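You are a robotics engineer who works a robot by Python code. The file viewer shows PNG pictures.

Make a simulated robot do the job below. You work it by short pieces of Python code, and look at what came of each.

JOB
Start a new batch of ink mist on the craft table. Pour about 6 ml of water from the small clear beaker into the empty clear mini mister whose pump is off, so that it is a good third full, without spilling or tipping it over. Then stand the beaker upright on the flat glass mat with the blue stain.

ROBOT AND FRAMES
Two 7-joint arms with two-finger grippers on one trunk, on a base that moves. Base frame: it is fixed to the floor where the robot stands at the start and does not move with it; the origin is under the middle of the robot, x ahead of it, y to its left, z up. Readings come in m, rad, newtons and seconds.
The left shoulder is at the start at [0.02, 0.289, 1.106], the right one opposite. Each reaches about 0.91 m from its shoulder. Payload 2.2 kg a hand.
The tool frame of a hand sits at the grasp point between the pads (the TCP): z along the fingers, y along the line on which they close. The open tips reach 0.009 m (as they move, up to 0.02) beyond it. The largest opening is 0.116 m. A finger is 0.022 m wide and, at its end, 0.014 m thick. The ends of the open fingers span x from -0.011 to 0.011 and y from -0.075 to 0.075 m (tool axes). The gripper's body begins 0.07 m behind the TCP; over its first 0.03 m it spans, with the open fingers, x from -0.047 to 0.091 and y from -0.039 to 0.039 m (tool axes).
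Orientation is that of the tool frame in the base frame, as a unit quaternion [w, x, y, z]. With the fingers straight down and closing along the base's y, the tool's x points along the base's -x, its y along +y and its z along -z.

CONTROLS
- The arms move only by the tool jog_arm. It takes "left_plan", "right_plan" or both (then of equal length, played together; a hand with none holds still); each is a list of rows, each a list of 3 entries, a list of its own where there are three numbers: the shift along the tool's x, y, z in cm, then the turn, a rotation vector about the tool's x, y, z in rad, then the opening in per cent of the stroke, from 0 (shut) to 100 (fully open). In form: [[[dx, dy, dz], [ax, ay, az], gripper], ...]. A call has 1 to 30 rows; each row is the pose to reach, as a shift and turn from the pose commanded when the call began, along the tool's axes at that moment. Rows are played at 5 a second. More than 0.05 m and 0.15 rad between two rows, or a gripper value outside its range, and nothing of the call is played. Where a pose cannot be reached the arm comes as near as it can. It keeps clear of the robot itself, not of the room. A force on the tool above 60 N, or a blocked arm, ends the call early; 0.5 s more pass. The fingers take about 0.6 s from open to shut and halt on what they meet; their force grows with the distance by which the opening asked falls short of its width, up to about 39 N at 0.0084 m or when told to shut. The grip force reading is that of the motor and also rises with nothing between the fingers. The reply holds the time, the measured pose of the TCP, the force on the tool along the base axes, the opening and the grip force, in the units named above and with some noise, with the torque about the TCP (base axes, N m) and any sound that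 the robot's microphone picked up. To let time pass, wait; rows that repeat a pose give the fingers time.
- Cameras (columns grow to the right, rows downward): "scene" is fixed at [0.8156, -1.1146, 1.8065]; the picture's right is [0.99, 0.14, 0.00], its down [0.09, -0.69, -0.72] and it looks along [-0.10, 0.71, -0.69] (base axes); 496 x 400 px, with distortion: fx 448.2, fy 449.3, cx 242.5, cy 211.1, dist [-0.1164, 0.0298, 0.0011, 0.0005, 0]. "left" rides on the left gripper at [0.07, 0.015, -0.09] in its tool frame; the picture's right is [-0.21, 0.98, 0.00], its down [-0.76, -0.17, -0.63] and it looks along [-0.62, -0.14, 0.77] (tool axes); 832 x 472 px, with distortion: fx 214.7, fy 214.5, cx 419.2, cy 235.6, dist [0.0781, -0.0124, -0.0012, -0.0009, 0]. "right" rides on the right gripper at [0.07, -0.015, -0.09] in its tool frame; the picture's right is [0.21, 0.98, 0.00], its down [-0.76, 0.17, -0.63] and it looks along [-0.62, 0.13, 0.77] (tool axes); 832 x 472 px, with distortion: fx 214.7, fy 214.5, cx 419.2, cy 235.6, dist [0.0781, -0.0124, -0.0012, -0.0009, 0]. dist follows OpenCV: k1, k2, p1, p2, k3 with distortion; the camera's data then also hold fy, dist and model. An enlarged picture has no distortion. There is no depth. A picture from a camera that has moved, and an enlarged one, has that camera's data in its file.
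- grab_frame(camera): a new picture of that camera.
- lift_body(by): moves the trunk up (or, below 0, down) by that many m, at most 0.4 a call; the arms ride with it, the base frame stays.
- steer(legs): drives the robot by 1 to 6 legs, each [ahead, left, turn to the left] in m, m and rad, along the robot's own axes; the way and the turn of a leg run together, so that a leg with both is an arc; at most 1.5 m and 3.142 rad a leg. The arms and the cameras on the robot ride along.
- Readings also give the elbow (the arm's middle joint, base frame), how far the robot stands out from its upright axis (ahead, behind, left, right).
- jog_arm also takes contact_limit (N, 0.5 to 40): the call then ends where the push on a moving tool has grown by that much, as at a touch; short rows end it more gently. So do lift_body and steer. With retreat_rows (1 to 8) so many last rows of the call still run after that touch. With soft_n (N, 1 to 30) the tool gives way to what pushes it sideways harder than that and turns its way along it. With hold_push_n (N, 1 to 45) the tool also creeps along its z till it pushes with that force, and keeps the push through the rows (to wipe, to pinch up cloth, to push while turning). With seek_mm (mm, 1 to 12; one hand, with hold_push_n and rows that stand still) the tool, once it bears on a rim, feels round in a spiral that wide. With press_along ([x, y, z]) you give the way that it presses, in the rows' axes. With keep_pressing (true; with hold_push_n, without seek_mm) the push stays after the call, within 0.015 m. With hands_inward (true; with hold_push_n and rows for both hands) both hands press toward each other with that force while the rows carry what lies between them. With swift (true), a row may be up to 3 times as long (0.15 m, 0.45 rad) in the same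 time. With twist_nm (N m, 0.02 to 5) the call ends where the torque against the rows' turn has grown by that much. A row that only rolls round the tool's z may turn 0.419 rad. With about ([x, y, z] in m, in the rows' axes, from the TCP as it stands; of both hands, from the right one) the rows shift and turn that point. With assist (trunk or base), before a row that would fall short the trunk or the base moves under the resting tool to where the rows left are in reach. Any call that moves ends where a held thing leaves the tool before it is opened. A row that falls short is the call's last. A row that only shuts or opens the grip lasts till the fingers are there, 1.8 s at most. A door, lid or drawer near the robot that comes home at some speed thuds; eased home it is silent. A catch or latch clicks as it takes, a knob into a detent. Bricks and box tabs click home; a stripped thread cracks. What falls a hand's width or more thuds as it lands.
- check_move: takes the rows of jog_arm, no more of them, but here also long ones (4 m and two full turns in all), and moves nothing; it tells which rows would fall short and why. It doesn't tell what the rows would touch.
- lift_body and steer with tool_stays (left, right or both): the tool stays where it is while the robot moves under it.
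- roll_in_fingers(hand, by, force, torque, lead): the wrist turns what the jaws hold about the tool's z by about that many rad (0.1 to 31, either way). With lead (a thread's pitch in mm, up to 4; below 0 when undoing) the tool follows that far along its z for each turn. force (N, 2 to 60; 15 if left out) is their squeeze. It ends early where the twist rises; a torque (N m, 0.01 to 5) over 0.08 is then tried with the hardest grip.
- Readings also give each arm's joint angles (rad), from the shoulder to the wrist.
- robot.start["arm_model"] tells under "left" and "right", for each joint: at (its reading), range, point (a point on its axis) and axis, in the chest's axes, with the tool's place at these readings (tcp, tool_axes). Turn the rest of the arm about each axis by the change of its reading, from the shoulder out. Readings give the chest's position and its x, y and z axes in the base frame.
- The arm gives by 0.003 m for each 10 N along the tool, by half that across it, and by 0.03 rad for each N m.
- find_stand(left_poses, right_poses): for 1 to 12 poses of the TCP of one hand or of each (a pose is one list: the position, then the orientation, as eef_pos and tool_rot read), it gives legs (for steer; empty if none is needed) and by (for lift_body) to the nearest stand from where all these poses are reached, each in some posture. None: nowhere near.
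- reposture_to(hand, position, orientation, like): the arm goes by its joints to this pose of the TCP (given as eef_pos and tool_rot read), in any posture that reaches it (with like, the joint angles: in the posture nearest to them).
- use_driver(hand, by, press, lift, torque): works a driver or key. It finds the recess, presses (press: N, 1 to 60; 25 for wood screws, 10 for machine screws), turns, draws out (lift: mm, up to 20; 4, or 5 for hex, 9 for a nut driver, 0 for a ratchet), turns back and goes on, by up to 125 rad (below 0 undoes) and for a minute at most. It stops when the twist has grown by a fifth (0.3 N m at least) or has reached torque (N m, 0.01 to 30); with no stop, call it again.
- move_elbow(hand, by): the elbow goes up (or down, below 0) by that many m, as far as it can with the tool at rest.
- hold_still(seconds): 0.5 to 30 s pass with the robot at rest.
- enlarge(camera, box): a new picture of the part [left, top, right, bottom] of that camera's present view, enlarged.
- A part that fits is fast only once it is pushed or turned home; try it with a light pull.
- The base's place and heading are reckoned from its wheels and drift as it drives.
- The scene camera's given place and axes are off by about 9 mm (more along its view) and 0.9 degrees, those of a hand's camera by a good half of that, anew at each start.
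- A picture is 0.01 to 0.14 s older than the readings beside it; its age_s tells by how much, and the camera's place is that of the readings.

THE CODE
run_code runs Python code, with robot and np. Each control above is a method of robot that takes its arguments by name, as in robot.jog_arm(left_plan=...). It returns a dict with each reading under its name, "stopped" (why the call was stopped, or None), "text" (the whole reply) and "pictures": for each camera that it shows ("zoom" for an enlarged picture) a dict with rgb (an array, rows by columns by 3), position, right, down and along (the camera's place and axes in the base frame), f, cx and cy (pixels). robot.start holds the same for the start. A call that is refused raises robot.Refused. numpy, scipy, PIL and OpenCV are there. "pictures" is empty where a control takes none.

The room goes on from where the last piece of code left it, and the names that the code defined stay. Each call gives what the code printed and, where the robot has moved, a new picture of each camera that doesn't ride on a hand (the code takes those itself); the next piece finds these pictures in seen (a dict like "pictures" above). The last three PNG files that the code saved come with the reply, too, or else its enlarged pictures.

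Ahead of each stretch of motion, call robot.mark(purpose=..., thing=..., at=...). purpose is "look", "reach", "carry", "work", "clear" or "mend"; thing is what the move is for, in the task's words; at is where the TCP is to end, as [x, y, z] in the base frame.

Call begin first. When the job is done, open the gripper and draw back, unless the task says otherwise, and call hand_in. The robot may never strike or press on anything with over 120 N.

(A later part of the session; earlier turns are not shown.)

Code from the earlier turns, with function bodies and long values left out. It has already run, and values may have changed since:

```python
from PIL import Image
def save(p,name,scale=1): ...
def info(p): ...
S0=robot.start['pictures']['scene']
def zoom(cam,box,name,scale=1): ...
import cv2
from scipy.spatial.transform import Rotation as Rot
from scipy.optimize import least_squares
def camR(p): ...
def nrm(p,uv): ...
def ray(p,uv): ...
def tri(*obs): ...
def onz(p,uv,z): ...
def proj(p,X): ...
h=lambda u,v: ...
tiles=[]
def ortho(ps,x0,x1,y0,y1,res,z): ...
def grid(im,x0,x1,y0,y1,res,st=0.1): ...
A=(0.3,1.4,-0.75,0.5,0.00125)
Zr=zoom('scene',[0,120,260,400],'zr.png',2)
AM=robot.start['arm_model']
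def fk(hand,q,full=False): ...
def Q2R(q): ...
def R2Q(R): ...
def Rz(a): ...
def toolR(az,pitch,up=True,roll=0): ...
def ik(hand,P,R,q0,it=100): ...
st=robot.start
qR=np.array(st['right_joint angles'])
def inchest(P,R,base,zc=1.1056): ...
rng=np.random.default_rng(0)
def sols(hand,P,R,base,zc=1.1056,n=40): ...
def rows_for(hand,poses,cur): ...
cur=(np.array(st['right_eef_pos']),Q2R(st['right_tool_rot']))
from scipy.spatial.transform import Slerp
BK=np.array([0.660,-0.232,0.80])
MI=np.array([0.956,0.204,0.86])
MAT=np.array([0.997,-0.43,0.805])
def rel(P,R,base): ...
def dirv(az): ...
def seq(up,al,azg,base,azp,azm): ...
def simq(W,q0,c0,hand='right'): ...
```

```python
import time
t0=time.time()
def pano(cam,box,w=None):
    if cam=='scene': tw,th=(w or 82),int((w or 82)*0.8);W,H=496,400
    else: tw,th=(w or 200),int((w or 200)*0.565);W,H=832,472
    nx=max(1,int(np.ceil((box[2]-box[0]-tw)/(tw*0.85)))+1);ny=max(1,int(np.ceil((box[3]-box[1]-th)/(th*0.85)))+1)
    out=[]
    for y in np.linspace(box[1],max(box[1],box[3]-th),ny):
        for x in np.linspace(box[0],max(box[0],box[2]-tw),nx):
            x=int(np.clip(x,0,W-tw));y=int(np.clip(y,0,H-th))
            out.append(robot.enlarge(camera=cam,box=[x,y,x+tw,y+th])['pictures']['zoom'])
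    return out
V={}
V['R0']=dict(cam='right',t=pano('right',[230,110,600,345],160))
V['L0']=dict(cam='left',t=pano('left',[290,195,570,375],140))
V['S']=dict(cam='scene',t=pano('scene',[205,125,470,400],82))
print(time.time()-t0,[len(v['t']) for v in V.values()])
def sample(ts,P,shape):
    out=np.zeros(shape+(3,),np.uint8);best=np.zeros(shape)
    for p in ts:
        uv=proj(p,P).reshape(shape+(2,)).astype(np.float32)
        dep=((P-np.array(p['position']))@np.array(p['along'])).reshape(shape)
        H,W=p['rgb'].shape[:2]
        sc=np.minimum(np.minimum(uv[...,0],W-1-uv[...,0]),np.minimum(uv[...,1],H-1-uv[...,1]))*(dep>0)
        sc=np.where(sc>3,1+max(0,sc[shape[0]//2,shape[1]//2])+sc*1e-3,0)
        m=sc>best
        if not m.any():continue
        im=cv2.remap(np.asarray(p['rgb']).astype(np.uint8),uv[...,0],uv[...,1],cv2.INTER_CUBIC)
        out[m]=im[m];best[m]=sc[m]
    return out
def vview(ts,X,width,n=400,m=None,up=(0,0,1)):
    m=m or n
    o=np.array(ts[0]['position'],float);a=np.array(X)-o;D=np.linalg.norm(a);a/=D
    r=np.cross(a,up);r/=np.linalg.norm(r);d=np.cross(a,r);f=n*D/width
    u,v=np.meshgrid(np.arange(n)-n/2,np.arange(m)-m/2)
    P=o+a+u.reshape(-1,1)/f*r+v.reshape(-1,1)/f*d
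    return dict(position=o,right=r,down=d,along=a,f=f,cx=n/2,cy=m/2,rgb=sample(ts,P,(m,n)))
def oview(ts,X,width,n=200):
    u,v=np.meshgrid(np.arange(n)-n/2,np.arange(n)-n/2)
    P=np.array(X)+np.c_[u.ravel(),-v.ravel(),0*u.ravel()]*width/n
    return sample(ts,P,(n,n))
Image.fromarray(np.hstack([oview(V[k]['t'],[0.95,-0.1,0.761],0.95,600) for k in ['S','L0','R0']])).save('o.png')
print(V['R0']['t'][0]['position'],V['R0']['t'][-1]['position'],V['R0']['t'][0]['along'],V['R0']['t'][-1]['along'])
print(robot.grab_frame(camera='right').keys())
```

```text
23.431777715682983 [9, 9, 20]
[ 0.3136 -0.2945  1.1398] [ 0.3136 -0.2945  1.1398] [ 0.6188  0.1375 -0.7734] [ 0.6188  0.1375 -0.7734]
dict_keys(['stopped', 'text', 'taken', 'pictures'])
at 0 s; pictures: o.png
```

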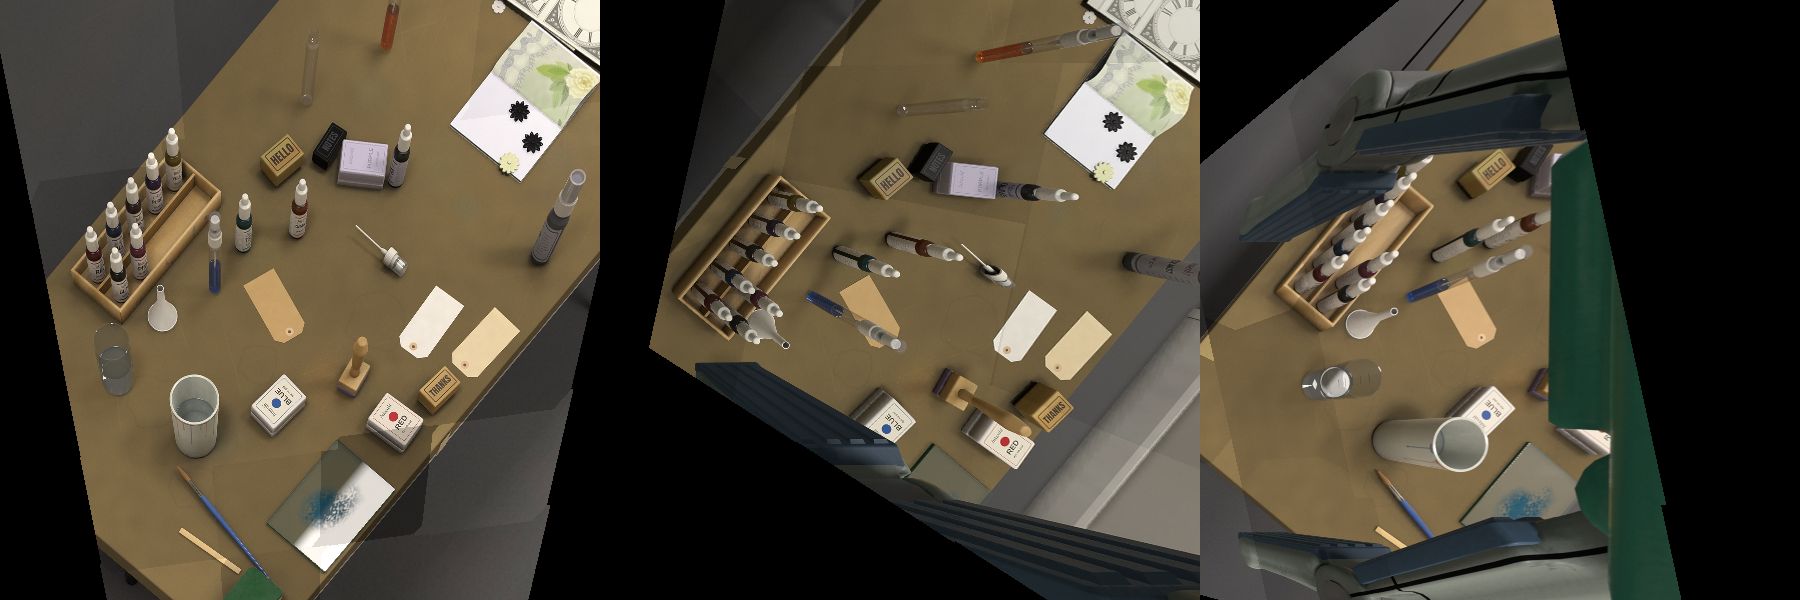

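```python
So=np.array(S0['position'],float)
def lift(x,y,z):
    p=np.array([x,y,0.761]);return So+(p-So)*(z-So[2])/(0.761-So[2])
FE={'tag1h':(lift(0.932,-0.150,0.761),0.05),'tag1c':(lift(0.908,-0.052,0.761),0.025),'wtag':(lift(1.128,-0.173,0.761),0.05),'ctag':(lift(1.257,-0.114,0.761),0.04),
'fl1':(lift(1.296,0.2,0.765),0.045),'fl2':(lift(1.318,0.15,0.765),0.045),'pap':(lift(1.19,0.178,0.763),0.04),'wfl':(lift(1.264,0.365,0.762),0.03),
'stick':(lift(0.763,-0.466,0.763),0.03),'matc':(lift(0.899,-0.455,0.764),0.03),'stain':(lift(0.97,-0.425,0.764),0.035),
'blue':(lift(0.92,-0.258,0.779),0.036),'red':(lift(1.10,-0.29,0.779),0.036),'hello':(lift(0.921,0.13,0.781),0.036),'notes':(lift(0.997,0.15,0.777),0.026),'purple':(lift(1.055,0.122,0.779),0.04),'thanks':(lift(1.17,-0.235,0.781),0.036),
'ftip':(lift(0.7275,-0.081,0.806),0.014),'cup':(lift(0.7825,-0.2565,0.845),0.085),'tube':(lift(1.04,0.018,0.764),0.02)}
def gray(im):
    g=np.log(im.astype(np.float32).mean(2)+8);return cv2.GaussianBlur(g,(0,0),1.0)-cv2.GaussianBlur(g,(0,0),6)
def match(k,name,guess=None,search=0.018,src='S',Xs=None):
    X,w=FE[name];n=64;res=w/n
    T=oview(V[src]['t'],X if Xs is None else Xs,w*1.5,96);Tg=gray(T)[16:80,16:80]
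    N=n+2*int(search/res)+8;G=np.array(X if guess is None else guess)
    I=oview(V[k]['t'],G,N*res,N)
    c=cv2.matchTemplate(gray(I),Tg,cv2.TM_CCOEFF_NORMED);c=np.nan_to_num(c)
    j,i=np.unravel_index(np.argmax(c[1:-1,1:-1]),(c.shape[0]-2,c.shape[1]-2));j+=1;i+=1
    sp=lambda a,b,c_:0.5*(a-c_)/(a-2*b+c_-1e-9)
    di=sp(c[j,i-1],c[j,i],c[j,i+1]);dj=sp(c[j-1,i],c[j,i],c[j+1,i])
    P=G+np.array([(i+di+n/2-N/2)*res,-(j+dj+n/2-N/2)*res,0])
    return P,float(c[j,i]),I[j:j+n,i:i+n],T[16:80,16:80]
def addobs(k,name,P):
    p=V[k]['t'][0];d=np.linalg.solve(camR(p),P-np.array(p['position']));OBS[(k,name)]=d/np.linalg.norm(d)
OBS={}
rowsim=[[],[],[]]
for name in FE:
    addobs('S',name,FE[name][0])
    for ii,k in enumerate(['L0','R0']):
        P,c,I,T=match(k,name);rowsim[ii+1].append(I)
        print(name,k,round(c,2),np.round((P-FE[name][0])[:2]*1000,1),end=' | ')
        if c>0.75: addobs(k,name,P)
    rowsim[0].append(T);print()
Image.fromarray(np.vstack([np.hstack(r) for r in rowsim])).save('m.png')
```

```text
tag1h L0 0.26 [-7.1 -7.7] | tag1h R0 0.96 [-12.6  -9.3] | 
tag1c L0 0.51 [ -6.8 -10.6] | tag1c R0 0.7 [-10.6 -13.7] | 
wtag L0 0.97 [-10.1  -5.8] | wtag R0 0.11 [-9.9 -4.7] | 
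ctag L0 0.98 [-12.3  -6.2] | ctag R0 0.0 [-19.4  19.4] | 
fl1 L0 0.88 [-16.4 -12. ] | fl1 R0 0.0 [-19.7  19.7] | 
fl2 L0 0.84 [-16.5 -10.1] | fl2 R0 0.0 [-19.7  19.7] | 
pap L0 0.9 [-12.2 -12.9] | pap R0 0.0 [-19.4  19.4] | 
wfl L0 0.96 [-15.9 -16.5] | wfl R0 0.0 [-19.2  19.2] | 
stick L0 0.0 [-19.2  19.2] | stick R0 0.95 [-8.4  4.3] | 
matc L0 0.0 [-19.2  19.2] | matc R0 0.31 [-14.7   5.2] | 
stain L0 0.16 [ 2.2 10.3] | stain R0 0.51 [-13.9   2.3] | 
blue L0 0.83 [-5.6 -7.1] | blue R0 0.77 [-12.3  -5.1] | 
red L0 0.91 [-8.  -5.1] | red R0 0.25 [-18.9  -2.3] | 
hello L0 0.87 [ -8. -13.] | hello R0 0.71 [-11.8 -20.1] | 
notes L0 0.67 [ -8.9 -13. ] | notes R0 0.32 [-11.4 -16.2] | 
purple L0 0.9 [ -8.9 -12.8] | purple R0 0.12 [ 10.1 -18.4] | 
thanks L0 0.8 [-9.2 -5.7] | thanks R0 0.18 [2.3 6.7] | 
ftip L0 0.86 [ -3.7 -11.7] | ftip R0 0.71 [ -5.6 -12.9] | 
cup L0 0.09 [-17.   -1.2] | cup R0 0.3 [-33.6   6.2] | 
tube L0 0.46 [ -1.7 -19.1] | tube R0 0.18 [ 0.3 11.5] |
at 0 s; pictures: m.png
```

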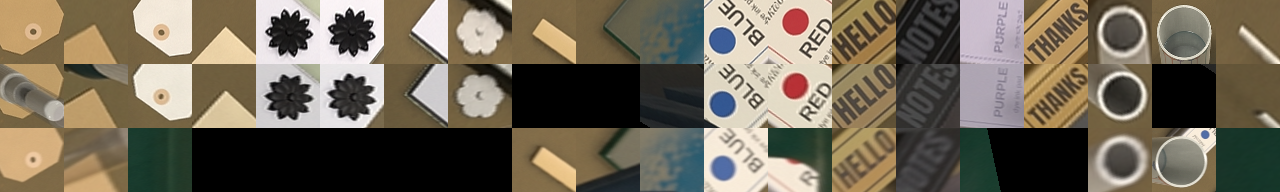

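```python
for k,name in [('R0','hello'),('R0','ftip'),('L0','notes'),('R0','stain'),('R0','notes')]:
    addobs(k,name,match(k,name)[0])
for k in V: V[k]['stand']=0
PT={n:FE[n][0].copy() for n in FE}
FLAT=['tag1h','wtag','ctag','tag1c']
CAL={}
def rv(v): return cv2.Rodrigues(np.asarray(v,float))[0]
def orth(R):
    U,_,Vt=np.linalg.svd(R);return U@Vt
def cpose(k,C=None):
    C=C or CAL;v=V[k];p=v['t'][0];R=orth(camR(p));o=np.array(p['position'],float)
    m=C.get('m_'+v['cam'],np.zeros(6))+C.get('v_'+k,np.zeros(6))
    o=o+R@m[:3];R=R@rv(m[3:])
    if v['cam']!='scene' and v['stand']>0:
        b=C.get('b_%d'%v['stand'],np.zeros(3));B=rv([0,0,b[2]]);c=np.array([0.8,0,0]);o=B@(o-c)+c+[b[0],b[1],0];R=B@R
    return o,R
def ba(verbose=True):
    global CAL
    sig={'m_scene':[.009,.009,.014,.012,.012,.012],'m_left':[.004]*3+[.007]*3,'m_right':[.004]*3+[.007]*3}
    ks=sorted({k for k,n in OBS})
    for k in ks:
        if V[k]['cam']!='scene':
            sig['v_'+k]=[.0004]*3+[.0012]*3
            if V[k]['stand']>0: sig['b_%d'%V[k]['stand']]=[.02,.02,.03]
    names=[n for n in PT if sum((k,n) in OBS for k in ks)>=2]
    def unpack(x):
        C={};i=0
        for s in sig: C[s]=x[i:i+len(sig[s])];i+=len(sig[s])
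        C['zt']=x[i];i+=1
        return C,dict(zip(names,x[i:].reshape(-1,3)))
    keys=[(k,n) for (k,n) in OBS if n in names]
    def res(x):
        C,P=unpack(x);r=[C[s]/sig[s] for s in sig];cp={k:cpose(k,C) for k in ks}
        r.append([(P[n][2]-C['zt']-0.0004)/0.0003 for n in FLAT if n in P])
        for k,n in keys:
            o,R=cp[k];c=R.T@(P[n]-o);e=np.cross(c,OBS[(k,n)])/0.00035
            r.append(e/np.sqrt(np.sqrt(1+(e@e)/4)))
        return np.concatenate(r)
    x0=np.concatenate([CAL.get(s,np.zeros(len(sig[s]))) for s in sig]+[[CAL.get('zt',0.761)]]+[PT[n] for n in names])
    s=least_squares(res,x0,x_scale=1e-3);CAL,P=unpack(s.x);PT.update(P)
    sd=np.sqrt(np.diag(np.linalg.inv(s.jac.T@s.jac)));Cs,Ps=unpack(sd)
    if verbose:
        for c in CAL:
            if not c.startswith('v_'): print(c,np.round(CAL[c]*1000,1),'+-',np.round(Cs[c]*1000,1))
            else: print(c,np.round(CAL[c]*1000,1))
        e=np.linalg.norm(s.fun[-3*len(keys):].reshape(-1,3),axis=1)*0.35
        print('rms mm',np.sqrt((e**2).mean()).round(2),len(e),[(keys[i],e[i].round(2)) for i in np.argsort(-e)[:4]])
def cal_tiles(k):
    o,R=cpose(k);return [dict(p,position=o,right=R[:,0],down=R[:,1],along=R[:,2]) for p in V[k]['t']]
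ba()
print({n:np.round(PT[n],4).tolist() for n in PT})
vb=[vview(cal_tiles(k),[0.660,-0.232,0.795],0.1,600) for k in ['S','R0']]
Image.fromarray(np.hstack([v['rgb'] for v in vb])).save('vb.png')
vm=[vview(cal_tiles(k),[0.956,0.202,0.80],0.05,400,720) for k in ['S','L0']]
Image.fromarray(np.hstack([v['rgb'] for v in vm])).save('vm.png')
```

```text
m_scene [ 3.5  5.7  8.9 -3.7 -1.9 -4.9] +- [ 6.2  5.7 10.5  4.   4.5  3.4]
m_left [ 0.9  0.2  5.3 -1.   4.5  1. ] +- [3.6 3.1 3.1 2.6 4.3 3.8]
m_right [ 1.   0.1 -6.7  1.3 -2.2 -1.2] +- [3.2 3.  3.  3.3 4.3 4.1]
v_L0 [ 0.   0.   0.1 -0.   0.1  0. ]
v_R0 [ 0.   0.  -0.1  0.  -0.1 -0. ]
zt 754.1 +- 4.8
rms mm 0.22 36 [(('R0', 'notes'), np.float64(0.97)), (('R0', 'hello'), np.float64(0.52)), (('S', 'notes'), np.float64(0.35)), (('S', 'hello'), np.float64(0.27))]
{'tag1h': [0.9326, -0.1565, 0.7545], 'tag1c': [0.908, -0.052, 0.761], 'wtag': [1.1277, -0.1775, 0.7544], 'ctag': [1.2557, -0.1184, 0.7545], 'fl1': [1.2904, 0.187, 0.7591], 'fl2': [1.3128, 0.1387, 0.7586], 'pap': [1.1861, 0.1662, 0.758], 'wfl': [1.2587, 0.3523, 0.757], 'stick': [0.7662, -0.4705, 0.7544], 'matc': [0.8988, -0.4569, 0.764], 'stain': [0.9715, -0.4302, 0.7571], 'blue': [0.9195, -0.2784, 0.7729], 'red': [1.0956, -0.3081, 0.7727], 'hello': [0.9183, 0.0955, 0.7755], 'notes': [0.9926, 0.1206, 0.7721], 'purple': [1.049, 0.0907, 0.7743], 'thanks': [1.1629, -0.256, 0.775], 'ftip': [0.733, -0.1351, 0.801], 'cup': [0.7852, -0.3254, 0.845], 'tube': [1.0394, 0.0148, 0.764]}
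at 0 s; pictures: vb.png, vm.png
```

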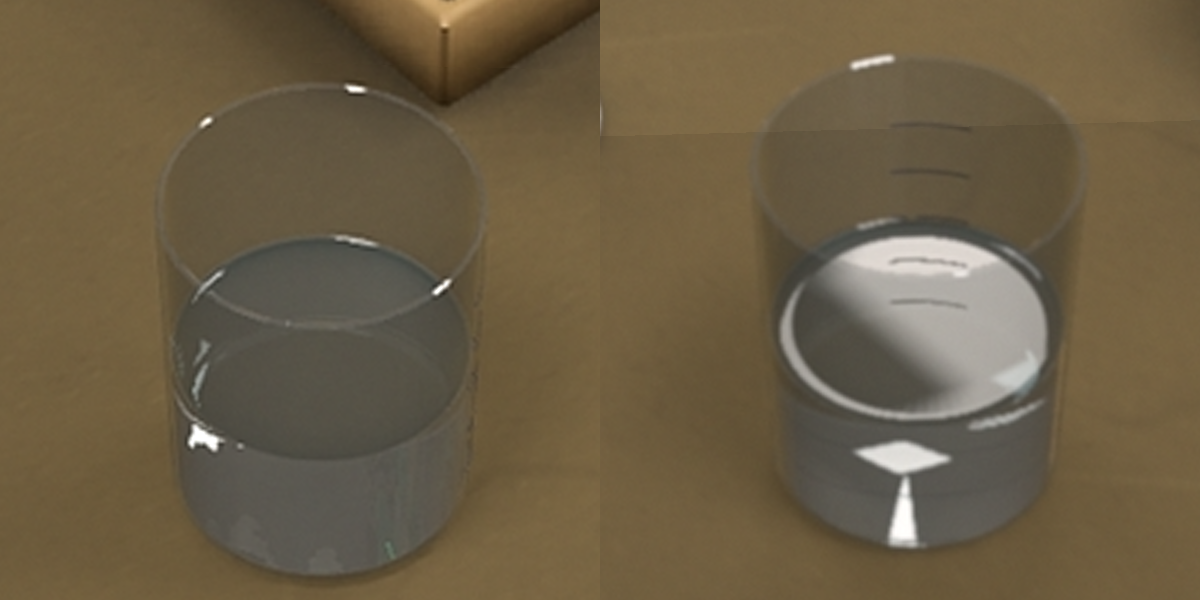

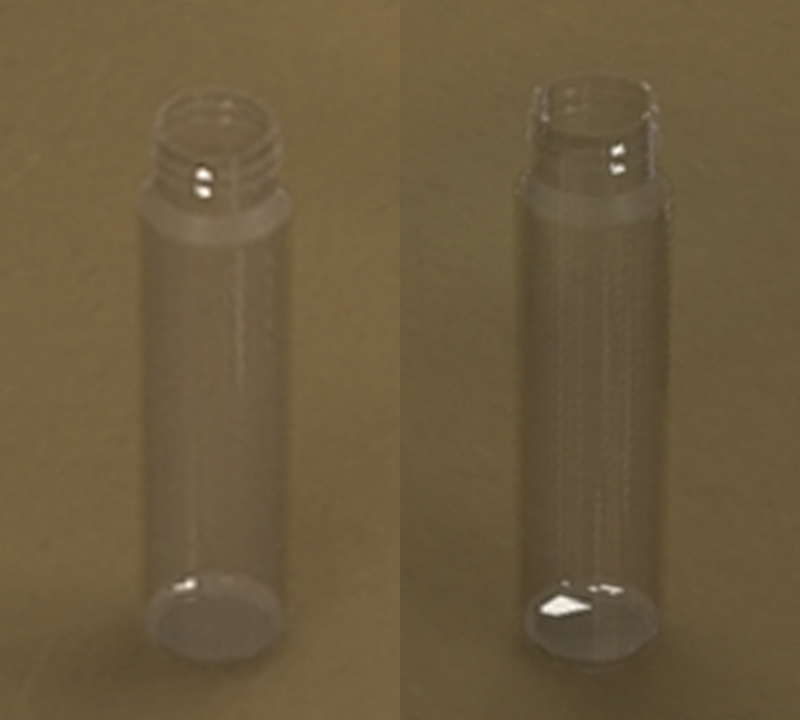

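```python
def fitcircle(obs,c0,r0,z=None,n=(0,0,1),r=None):
    n=np.array(n,float)
    def res(x):
        c=x[:3];out=[]
        for p,pts in obs:
            for uv in pts:
                o,d=ray(p,uv);X=o+d*((c-o)@n)/(d@n);out.append(np.linalg.norm(X-c)-x[3])
        if z is not None: out.append(10*(c[2]-z))
        if r is not None: out.append(10*(x[3]-r))
        return np.array(out)*1000
    s=least_squares(res,np.r_[c0,r0],x_scale=1e-3);return s.x,np.round(s.fun,2)
print('rim',fitcircle([(vb[0],[(157,205),(487,205),(322,83),(322,328)]),(vb[1],[(153,168),(487,170),(320,57)])],[.66,-.23,.82],.027))
print('water',fitcircle([(vb[0],[(175,347),(470,347),(322,237),(322,459)]),(vb[1],[(172,325),(462,325),(318,218),(317,431)])],[.66,-.23,.79],.027))
print('base',onz(vb[0],(322,577),CAL['zt']),onz(vb[1],(316,548),CAL['zt']))
print('mouth',fitcircle([(vm[0],[(158,124),(278,124),(218,89),(218,160)]),(vm[1],[(133,106),(256,106),(194,73),(194,139)])],[.956,.2,.84],.007))
print('mbase',tri((vm[0],(216,619)),(vm[1],(191,622))),'shoulder',tri((vm[0],(216,205)),(vm[1],(193,190))))
def vol(th,r0,r1,H):
    # most water held at tilt th (deg); inner radii r0 bottom, r1 rim, inner height H
    z=np.linspace(0,H,2000);r=r0+(r1-r0)*z/H
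    x=np.clip((r1-(H-z)/np.tan(np.radians(th)))/r,-1,1)
    return float(np.mean(r*r*(np.arccos(x)-x*np.sqrt(1-x*x)))*H*1e6)
print([(t,round(vol(t,0.0238,0.026,0.063),1)) for t in range(44,66,2)])
```

```text
rim (array([ 0.6641, -0.2345,  0.8221,  0.027 ]), array([-0.03,  0.06,  0.24,  0.1 , -0.2 , -0.06, -0.1 ]))
water (array([ 0.6642, -0.2342,  0.7865,  0.0249]), array([-0.26, -0.18, -0.11, -0.16, -0.33, -0.29,  0.61,  0.72]))
base [ 0.6683 -0.2569  0.7541] [ 0.6417 -0.2381  0.7541]
mouth (array([0.9583, 0.2029, 0.8356, 0.0075]), array([-0.1 , -0.14, -0.11, -0.04, -0.01, -0.07,  0.26,  0.21]))
mbase (array([0.9582, 0.2034, 0.7576]), [0.0, 0.0]) shoulder (array([0.9582, 0.203 , 0.8234]), [0.2, 0.2])
[(44, 72.1), (46, 68.6), (48, 64.9), (50, 60.9), (52, 56.6), (54, 52.1), (56, 47.6), (58, 43.2), (60, 38.9), (62, 34.8), (64, 30.8)]
at 0 s; pictures: none, as the robot has not moved
```

```python
ST=dict(robot.start)
def meas(r=None,hand='right'):
    r=r or ST;return np.array(r[hand+'_eef_pos'],float),Q2R(r[hand+'_tool_rot'])
def ease(n,a=0.25):
    t=np.linspace(0,1,n+1)[1:];v=1/(1-a)
    return np.where(t<a,v*t*t/(2*a),np.where(t>1-a,1-v*(1-t)**2/(2*a),v*(t-a/2)))
def steps(poses,c):
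    Ps=[c[0]]+[p[0] for p in poses];Rs=[c[1]]+[p[1] for p in poses]
    return max(np.linalg.norm(a-b) for a,b in zip(Ps,Ps[1:])),max(Rot.from_matrix(a.T@b).magnitude() for a,b in zip(Rs,Rs[1:]))
CMD=meas()
def play(poses,**kw):
    global ST,CMD
    r=robot.jog_arm(right_plan=rows_for('right',poses,CMD),**kw)
    ST={**ST,**r};CMD=(np.array(poses[-1][0],float),poses[-1][1])
    P,R=meas()
    print('stopped',r['stopped'],'t',r.get('clock'),'pos',P,'err mm',np.round((P-CMD[0])*1000,1),'rot err deg',np.round(np.degrees(Rot.from_matrix(R@CMD[1].T).as_rotvec()),2))
    print(' F',r['right_contact_force'],'gap',r['right_finger_gap'],r['right_grasp_force'],'q',r['right_joint angles'],'elbow',r['right_elbow'],'chest',r['chest position'])
    return r
AL=40;AZG=12
BK=np.array([0.663,-0.234,0.796]);Rg=toolR(AZG,AL)
pre=BK-0.085*Rg[:,2]
def f(s):
    P=CMD[0]+(pre-CMD[0])*s
    return P,toolR(AZG*s,90+(AL-90)*s,False,180*s),100-28*s
poses=[f(s) for s in ease(30,0.2)]
print(steps(poses,CMD),robot.check_move(right_plan=rows_for('right',poses,CMD))['text'])
def basefor(sh,hd): 
    b=np.r_[sh,0]-Rz(hd)@np.array([0.02,-0.289,0]);return (b[0],b[1],hd)
MI=np.array([0.958,0.203,0.852]);MAT=np.array([0.998,-0.435,0.80])
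for sh,hd,azp in [((0.30,0.33),-20,0),((0.30,0.36),-25,-5),((0.31,0.40),-25,-8)]:
    b1=basefor(sh,hd);b2=basefor((0.53,0.125),-25)
    W=[f(s)[:2] for s in (0.25,0.5,0.75,1)]+[(BK,Rg),(BK+[-0.03,0,0.13],Rg)]
    W+=[rel(MI-0.07*dirv(azp)+[0,0,0.06],toolR(azp,AL),b1),rel(MI-0.055*dirv(azp)+[0,0,0.03],toolR(azp,AL+30),b1),rel(MI-0.042*dirv(azp),toolR(azp,AL+52),b1),rel(MI-0.042*dirv(azp),toolR(azp,AL+64),b1),rel(MI-0.07*dirv(azp)+[0,0,0.07],toolR(azp,AL),b1)]
    W+=[rel(MAT+[0,0,0.12],toolR(-35,AL),b2),rel(MAT,toolR(-35,AL),b2),rel(MAT-0.12*toolR(-35,AL)[:,2]+[0,0,0.08],toolR(-35,AL),b2)]
    print(np.round(b1,3),np.round(b2,3),robot.check_move(right_plan=rows_for('right',[(P,R,50) for P,R in W],CMD))['text'])
    print('  mister in left cam',proj(left0,[rel([.958,.203,z],np.eye(3),b1)[0] for z in (0.755,0.84)]).round(), 'left cam',Rz(hd)@np.array(left0['position'])+[b1[0],b1[1],0])
```

```text
(np.float64(0.012329795116267727), 0.12981597036702908) every row is in reach
[  0.38    0.608 -20.   ] [  0.634   0.395 -25.   ] every row is in reach
  mister in left cam [[318. 239.]
 [304. 263.]] left cam [0.7928 0.6149 1.1852]
[  0.404   0.63  -25.   ] [  0.634   0.395 -25.   ] every row is in reach
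  mister in left cam [[329. 237.]
 [317. 261.]] left cam [0.8157 0.6009 1.1852]
[  0.414   0.67  -25.   ] [  0.634   0.395 -25.   ] every row is in reach
  mister in left cam [[316. 242.]
 [302. 266.]] left cam [0.8257 0.6409 1.1852]
at 0 s; pictures: scene
```

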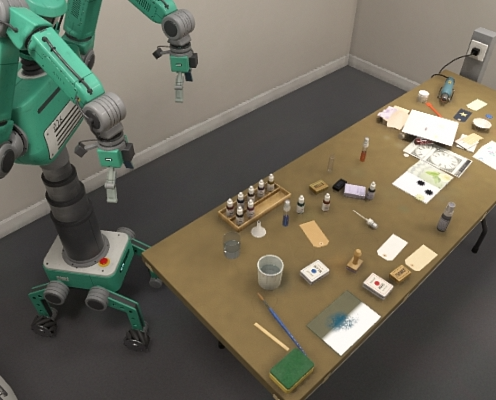

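```python
robot.mark(purpose='reach',thing='small clear beaker',at=BK.tolist())
r=play(poses)
p=robot.grab_frame(camera='right')['pictures']['right'];save(p,'r1.png');R1=p
print(info(p))
print(proj(p,[[0.664,-0.2345,0.755],[0.664,-0.2345,0.822]]+[PT[n] for n in ['ftip','tag1h','stick','blue','hello','stain']]))
```

```text
stopped None t 7.1 pos [ 0.5997 -0.2494  0.8541] err mm [ 0.4 -1.9  3.5] rot err deg [-0.17 -0.11  0.33]
 F [0.2, 0.1, -0.4] gap 0.082 0.0 q [1.883, 0.764, 0.822, 1.988, 0.445, 0.749, 1.698] elbow [0.2917, -0.5217, 1.1732] chest [0.0045, -0.0009, 1.1045]
{'position': [0.5717, -0.2382, 0.9647], 'right': [0.3413, -0.9248, 0.1677], 'down': [-0.9129, -0.3687, -0.175], 'along': [0.2237, -0.0934, -0.9701], 'f': 214.7, 'cx': 419.2, 'cy': 235.6, 'fy': 214.5, 'dist': [0.0781, -0.0124, -0.0012, -0.0009, 0.0], 'model': 'radial', 'age_s': 0.035}
[[ 412.3605  188.4742]
 [ 424.8517  152.6139]
 [ 335.8323   43.1151]
 [ 429.3388  -36.1916]
 [ 626.5602  188.8802]
 [ 526.0553    2.6494]
 [ 186.4527 -189.6426]
 [ 630.5665   39.932 ]]
at 7 s; pictures: scene, r1.png
```

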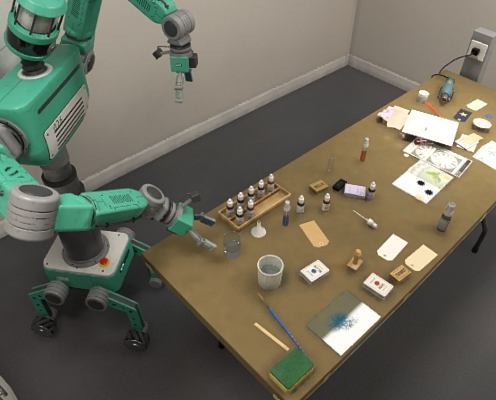

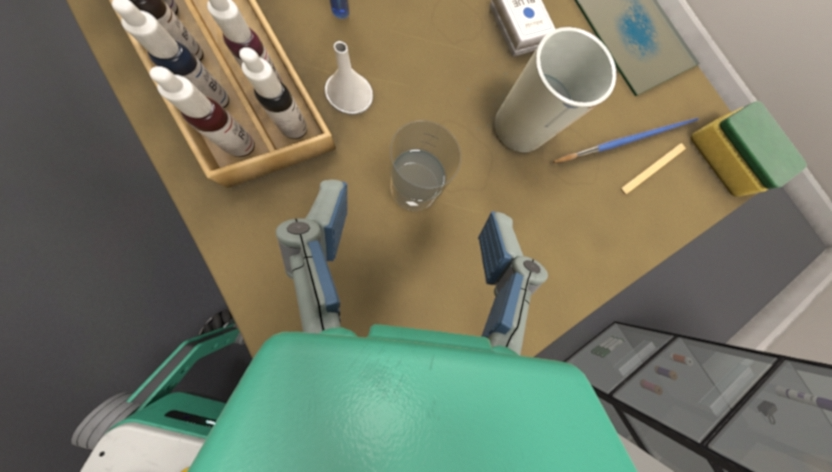

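```python
V['R1']=dict(cam='right',stand=0,t=pano('right',[130,0,730,300],200)+pano('right',[355,118,495,215],170))
def nominal_guess(k,X):
    # where calibrated point X appears, on its plane, under view k's nominal pose
    o,R=cpose(k);p=V[k]['t'][0];c=R.T@(X-o);return np.array(p['position'])+camR(p)@c
def cmatch(k,name,src='S',search=0.01,w=None):
    X=PT[name];w=w or FE[name][1];n=64;res=w/n
    o,R=cpose(src);d=R@OBS[(src,name)];Xs=o+d*(X[2]-o[2])/d[2]
    T=oview(cal_tiles(src),Xs,w*1.5,96);Tg=gray(T)[16:80,16:80]
    N=n+2*int(search/res)+8
    I=oview(cal_tiles(k),X,N*res,N)
    c=np.nan_to_num(cv2.matchTemplate(gray(I),Tg,cv2.TM_CCOEFF_NORMED))
    j,i=np.unravel_index(np.argmax(c[1:-1,1:-1]),(c.shape[0]-2,c.shape[1]-2));j+=1;i+=1
    sp=lambda a,b,c_:0.5*(a-c_)/(a-2*b+c_-1e-9)
    di=sp(c[j,i-1],c[j,i],c[j,i+1]);dj=sp(c[j-1,i],c[j,i],c[j+1,i])
    P=X+np.array([(i+di+n/2-N/2)*res,-(j+dj+n/2-N/2)*res,0])
    return P,float(c[j,i]),I[j:j+n,i:i+n],T[16:80,16:80]
def caddobs(k,name,P):
    o,R=cpose(k);d=R.T@(P-o);OBS[(k,name)]=d/np.linalg.norm(d)
def newfeat(name,X,w,src='S'):
    FE[name]=(np.array(X),w);PT[name]=np.array(X,float);caddobs(src,name,PT[name])
def trymatch(k,names,src='S',search=0.01,thr=0.72,fn='m.png'):
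    ims=[]
    for n in names:
        P,c,I,T=cmatch(k,n,src,search);ims.append(np.vstack([T,I]))
        print(n,round(c,2),np.round((P-PT[n])[:2]*1000,1),'ok' if c>thr else '--')
        if c>thr: caddobs(k,n,P)
    Image.fromarray(np.hstack(ims)).resize((128*len(ims),256)).save(fn)
FE['stick2']=(lift(0.852,-0.527,0.763),0.03);addobs('S','stick2',FE['stick2'][0]);o,R=cpose('S');d=R@OBS[('S','stick2')];PT['stick2']=o+d*(0.756-o[2])/d[2]
trymatch('R1',['ftip','stick','stick2','stain','blue','matc'],search=0.015)
vb.append(vview(cal_tiles('R1'),[0.664,-0.2345,0.80],0.1,700))
save(vb[2],'vb.png')
vf=vview(cal_tiles('R1'),meas()[0]-0.01*meas()[1][:,2],0.16,1100,600,up=meas()[1][:,2]);save(vf,'vf.png')
```

```text
ftip 0.89 [3.5 0. ] ok
stick 0.88 [ 3.8 -6.4] ok
stick2 0.75 [-1.5 -1.5] ok
stain 0.91 [ 9.8 -7.8] ok
blue 0.4 [ 7.5 -3.4] --
matc 0.66 [ 12.2 -14.5] --
at 7 s; pictures: m.png, vb.png, vf.png
```

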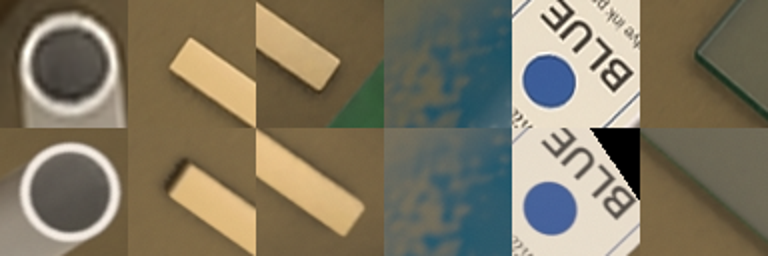

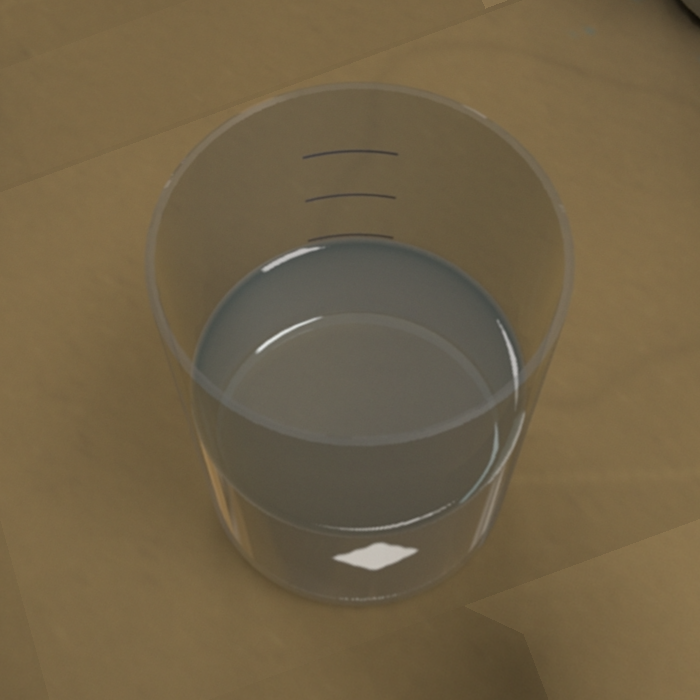

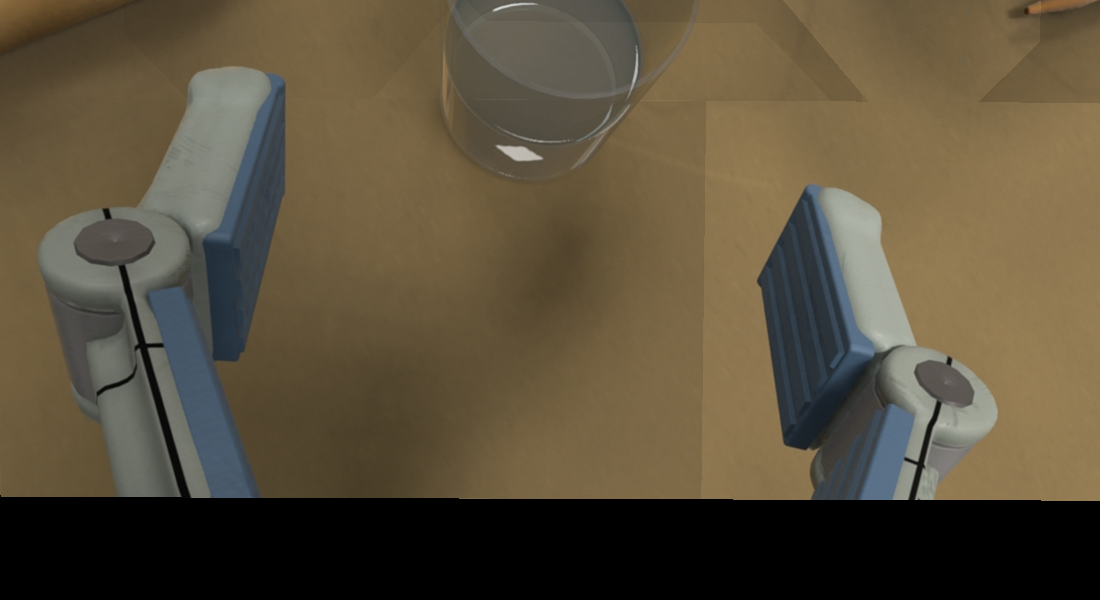

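```python
OBS.pop(('R1','stick2'));caddobs('R1','blue',cmatch('R1','blue','S',0.015)[0])
rimpts={'S':(vb[0],[(157,205),(487,205),(322,83),(322,328)]),'R0':(vb[1],[(153,168),(487,170),(320,57)]),'R1':(vb[2],[(146,260),(574,262),(360,82),(360,447)])}
for k,o in rimpts.items():
    c=fitcircle([o],[.664,-.234,.822],.027,z=0.822)[0];print(k,c);caddobs(k,'brim',c[:3])
PT['brim']=np.array([.664,-.2345,.822])
for k,o in {'S':(vm[0],(218,124.5)),'L0':(vm[1],(194.5,106))}.items(): caddobs(k,'mouth',onz(*o,0.8356))
PT['mouth']=np.array([0.9583,0.2029,0.8356])
# pad corners as camera-frame rays
o,R=cpose('R1');padr={n:R.T@ray(vf,uv)[1] for n,uv in dict(Ltu=(285,79),Ltl=(285,195),Lbu=(239,243),Lbl=(240,360),Rtu=(806,187),Rtl=(757,281),Rbu=(851,348),Rbl=(783,444)).items()}
ba()
print({n:np.round(PT[n],4).tolist() for n in ['brim','mouth','stain','ftip']})
o,R=cpose('R1');P,Rt=meas()
for n,d in padr.items():
    ot=Rt.T@(o-P);dt=Rt.T@R@d;y=-0.041 if n[0]=='L' else 0.041
    x=0.011 if n[2]=='u' else -0.011
    print(n,ot+dt*(y-ot[1])/dt[1],ot+dt*(x-ot[0])/dt[0])
print(ot)
```

```text
S [ 0.6641 -0.2343  0.822   0.0271]
R0 [ 0.6642 -0.2345  0.822   0.0269]
R1 [ 0.6667 -0.2357  0.822   0.0278]
m_scene [ 1.9  3.  14.  -5.2 -1.6 -4.5] +- [5.  4.4 5.3 2.9 3.9 2.8]
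m_left [-1.3  1.2  6.1 -2.1  2.1  0.7] +- [2.3 2.  2.8 2.1 2.8 3.7]
m_right [ 1.4  1.  -6.5  0.3 -5.7 -2.8] +- [0.7 1.  2.8 1.5 1.8 3.8]
v_L0 [-0.   0.   0.1 -0.1  0.1  0. ]
v_R0 [ 0.   0.  -0.1 -0.  -0.2  0.5]
v_R1 [-0.  -0.   0.1  0.  -0.  -0.5]
zt 757.9 +- 3.0
rms mm 0.2 45 [(('R0', 'notes'), np.float64(0.79)), (('R0', 'hello'), np.float64(0.75)), (('S', 'notes'), np.float64(0.37)), (('S', 'hello'), np.float64(0.28))]
{'brim': [0.6632, -0.2359, 0.8251], 'mouth': [0.9559, 0.1986, 0.838], 'stain': [0.9686, -0.4312, 0.7616], 'ftip': [0.7318, -0.1373, 0.8041]}
Ltu [ 0.018  -0.041   0.0035] [ 0.011  -0.0443  0.0164]
Ltl [-0.0012 -0.041   0.0036] [-0.011  -0.0443  0.0168]
Lbu [ 0.0066 -0.041  -0.0185] [ 0.011  -0.0393 -0.0237]
Lbl [-0.0127 -0.041  -0.0204] [-0.011  -0.0405 -0.0219]
Rtu [0.0116 0.041  0.0146] [0.011  0.0415 0.0157]
Rtl [-0.0094  0.041   0.0146] [-0.011   0.0421  0.0168]
Rbu [ 0.0071  0.041  -0.019 ] [ 0.011   0.0376 -0.0236]
Rbl [-0.0153  0.041  -0.0183] [-0.011   0.0382 -0.0222]
[ 0.0723 -0.0159 -0.0958]
at 7 s; pictures: none, as the robot has not moved
```

```python
ST={**ST}
CMD=meas()
BK=np.array([0.6632,-0.2362,0.7965])
def line(P,R,g0,g1,n,c=None,a=0.35):
    c=c or CMD;sl=Slerp([0,1],Rot.from_matrix([c[1],R]))
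    return [(c[0]+(np.array(P)-c[0])*s,sl(min(1,s)).as_matrix(),g0+(g1-g0)*s) for s in ease(n,a)]
robot.mark(purpose='reach',thing='small clear beaker',at=BK.tolist())
r=play(line(BK,Rg,72,68,8))
if r['stopped'] is None and np.linalg.norm(meas()[0]-BK)<0.004:
    r=play([(BK,Rg,g) for g in (60,53,48,43,43,43)])
p=robot.grab_frame(camera='right')['pictures']['right'];save(p,'r2.png')
z=zoom('scene',[165,200,265,280],'z.png',2)
```

```text
stopped None t 9.0 pos [ 0.6625 -0.2357  0.7961] err mm [-0.7  0.5 -0.4] rot err deg [-0.15  0.15 -0.03]
 F [0.0, -0.3, 0.5] gap 0.0786 0.1 q [1.714, 0.618, 0.862, 1.686, 0.41, 0.627, 1.726] elbow [0.3338, -0.4804, 1.1306] chest [0.005, -0.0007, 1.1044]
stopped None t 11.4 pos [ 0.6627 -0.2359  0.7965] err mm [-0.5  0.3  0. ] rot err deg [ 0.18  0.34 -0.5 ]
 F [-0.1, 0.2, -0.1] gap 0.0488 0.1 q [1.716, 0.618, 0.862, 1.684, 0.421, 0.628, 1.728] elbow [0.3338, -0.4804, 1.1306] chest [0.0049, -0.0006, 1.1045]
z.png 4.91 times; it has an f, cx and cy of its own (394, 496, 3) {'f': 2201.2, 'cx': 384.1, 'cy': 54.7}
at 11 s; pictures: scene, r2.png, z.png
```

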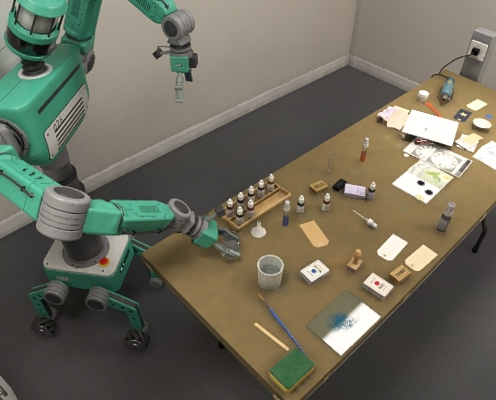

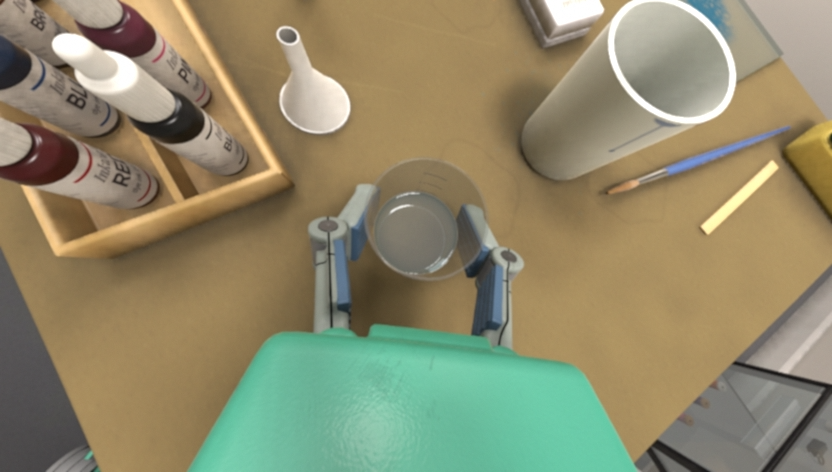

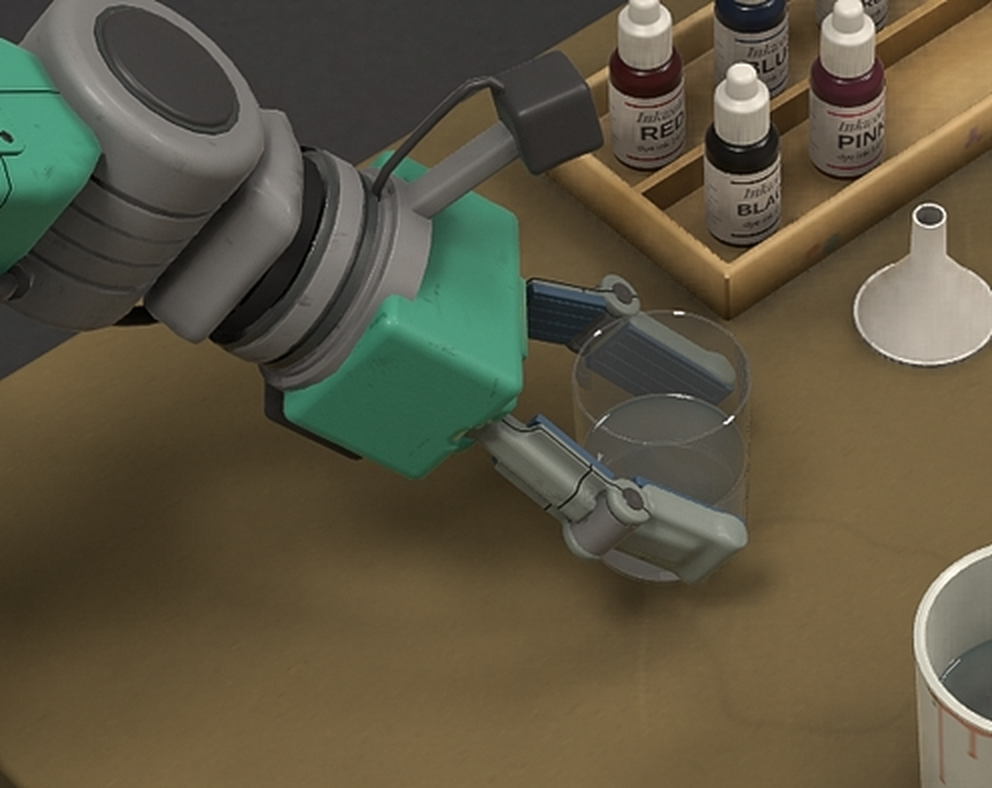

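```python
G=37
r=play([(BK,Rg,g) for g in (G,G)])
V['R2']=dict(cam='right',stand=0,t=pano('right',[240,0,800,260],200)+pano('right',[290,148,540,290],250))
vb2=vview(cal_tiles('R2')[-1:],[0.6632,-0.2359,0.81],0.1,800,up=dirv(AZG));save(vb2,'vb.png')
trymatch('R2',['ftip','stick'],src='R1')
print(len(V['R2']['t']))
```

```text
stopped None t 12.4 pos [ 0.662  -0.2365  0.7957] err mm [-1.2 -0.3 -0.8] rot err deg [ 0.28 -0.16 -0.61]
 F [0.3, -0.5, -0.2] gap 0.0464 23.1 q [1.709, 0.623, 0.869, 1.688, 0.403, 0.634, 1.735] elbow [0.3278, -0.4809, 1.1297] chest [0.0049, -0.0006, 1.1045]
ftip 0.98 [1.5 1.5] ok
stick 0.97 [ 1.3 -0.3] ok
14
at 12 s; pictures: scene, vb.png, m.png
```

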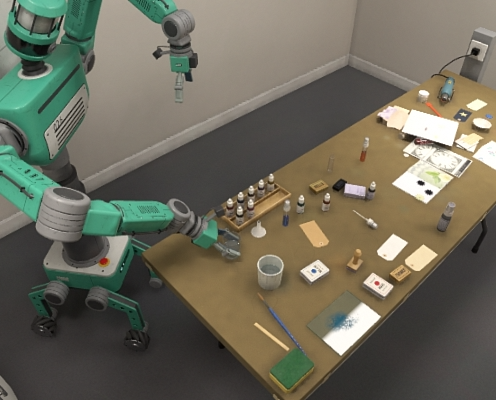

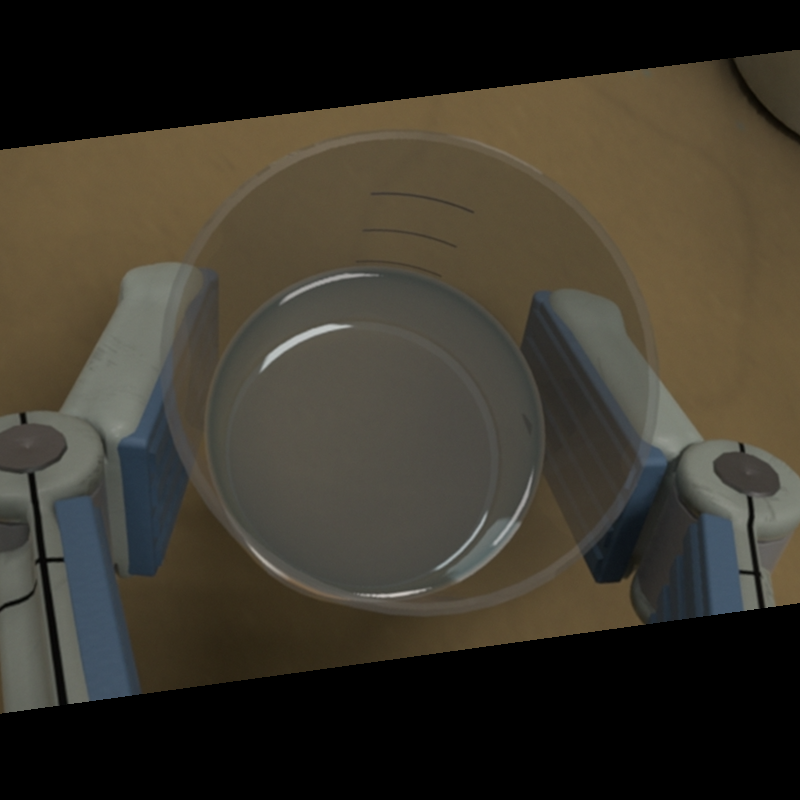

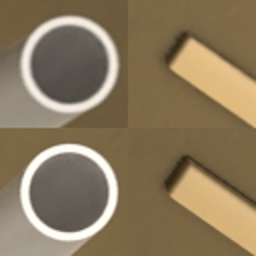

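```python
rim2=[(398,129),(161,360),(659,385),(425,616)]
o,R=cpose('R2');rim2c=[R.T@ray(vb2,uv)[1] for uv in rim2]
wat2c=[R.T@ray(vb2,uv)[1] for uv in [(370,265),(207,425),(544,440),(378,598)]]
ba()
def fit_c(k,rays,c0,r0,**kw):
    o,R=cpose(k);p=dict(position=o,right=R[:,0],down=R[:,1],along=R[:,2],f=1,cx=0,cy=0)
    return fitcircle([(p,[d[:2]/d[2] for d in rays])],c0,r0,**kw)
print(PT['brim'],PT['mouth'])
c=fit_c('R2',rim2c,PT['brim'],.027,z=PT['brim'][2]);print('rim',c)
print('rim r',fit_c('R2',rim2c,PT['brim'],.027,r=0.02705))
print('water',fit_c('R2',wat2c,PT['brim'],.025,z=PT['brim'][2]-0.0355))
Pg,Rgm=meas();print('rim in tool',Rgm.T@(c[0][:3]-Pg),'axis in tool',Rgm.T@[0,0,1])
print('wheel',onz(Zr,(235,316),0),onz(Zr,(105,298),0))
B1=(0.457,0.600,-30);AZP=-5
Pc,Rc=rel(np.array([0.956,0.199,0.925])-0.075*dirv(AZP),toolR(AZP,AL),B1);print(Pc)
CMD=(BK,Rg)
def bez(pts,s):
    pts=[np.array(p,float) for p in pts]
    while len(pts)>1: pts=[a+(b-a)*s for a,b in zip(pts,pts[1:])]
    return pts[0]
poses=[(bez([BK,BK+[0,0,0.07],BK+[-0.02,0.005,0.135],Pc],s),toolR(AZG+(25-AZG)*s*s,AL),G) for s in ease(15,0.35)]
print(steps(poses,CMD),robot.check_move(right_plan=rows_for('right',poses,CMD))['text'])
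robot.mark(purpose='carry',thing='small clear beaker',at=Pc.tolist())
r=play(poses)
p=robot.grab_frame(camera='right')['pictures']['right'];save(p,'r3.png')
t3=pano('right',[290,148,540,290],250)
Image.fromarray(np.vstack([V['R2']['t'][-1]['rgb'],t3[-1]['rgb']]).astype(np.uint8)).save('cmp.png')
```

```text
m_scene [ 2.9  3.1 14.5 -4.9 -2.4 -4.8] +- [4.9 4.4 4.5 2.9 3.8 2.8]
m_left [-1.7  1.5  6.  -2.   2.6  0.5] +- [2.1 1.9 2.8 2.1 2.7 3.7]
m_right [ 1.4  1.3 -6.4  0.4 -5.5 -3. ] +- [0.7 1.  2.8 1.5 1.7 3.8]
v_L0 [-0.   0.   0.1 -0.1  0.1  0. ]
v_R0 [ 0.   0.  -0.1 -0.2 -0.2  0.4]
v_R1 [-0.1 -0.3 -0.1  0.7 -0.2 -0.7]
v_R2 [ 0.1  0.3  0.2 -0.6  0.2  0.2]
zt 758.4 +- 2.9
rms mm 0.2 47 [(('R0', 'hello'), np.float64(0.82)), (('R0', 'notes'), np.float64(0.72)), (('S', 'notes'), np.float64(0.37)), (('S', 'hello'), np.float64(0.28))]
[ 0.6632 -0.2357  0.8256] [0.9553 0.1984 0.8386]
rim (array([ 0.6636, -0.2359,  0.8256,  0.0271]), array([ 0.06, -0.07, -0.07,  0.07,  0.  ]))
rim r (array([ 0.6635, -0.2359,  0.8258,  0.027 ]), array([ 0.06, -0.07, -0.07,  0.07, -0.  ]))
water (array([ 0.6639, -0.2359,  0.7901,  0.0249]), array([ 0.04, -0.04, -0.04,  0.04,  0.  ]))
rim in tool [ 0.024  -0.0004 -0.0178] axis in tool [ 0.7685 -0.0042 -0.6399]
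wheel [ 0.2131 -0.1991  0.    ] [-0.2373 -0.195   0.    ]
[ 0.5647 -0.1295  0.925 ]
(np.float64(0.02364784265104603), 0.03260868827435558) every row is in reach
stopped None t 15.9 pos [ 0.565  -0.129   0.9238] err mm [ 0.3  0.5 -1.2] rot err deg [ 0.15  0.26 -0.31]
 F [0.4, 0.3, -1.1] gap 0.0464 22.8 q [2.03, 0.581, 0.885, 2.077, 0.639, 0.731, 1.637] elbow [0.3135, -0.4671, 1.2301] chest [0.0046, -0.0019, 1.1045]
at 16 s; pictures: scene, r3.png, cmp.png
```

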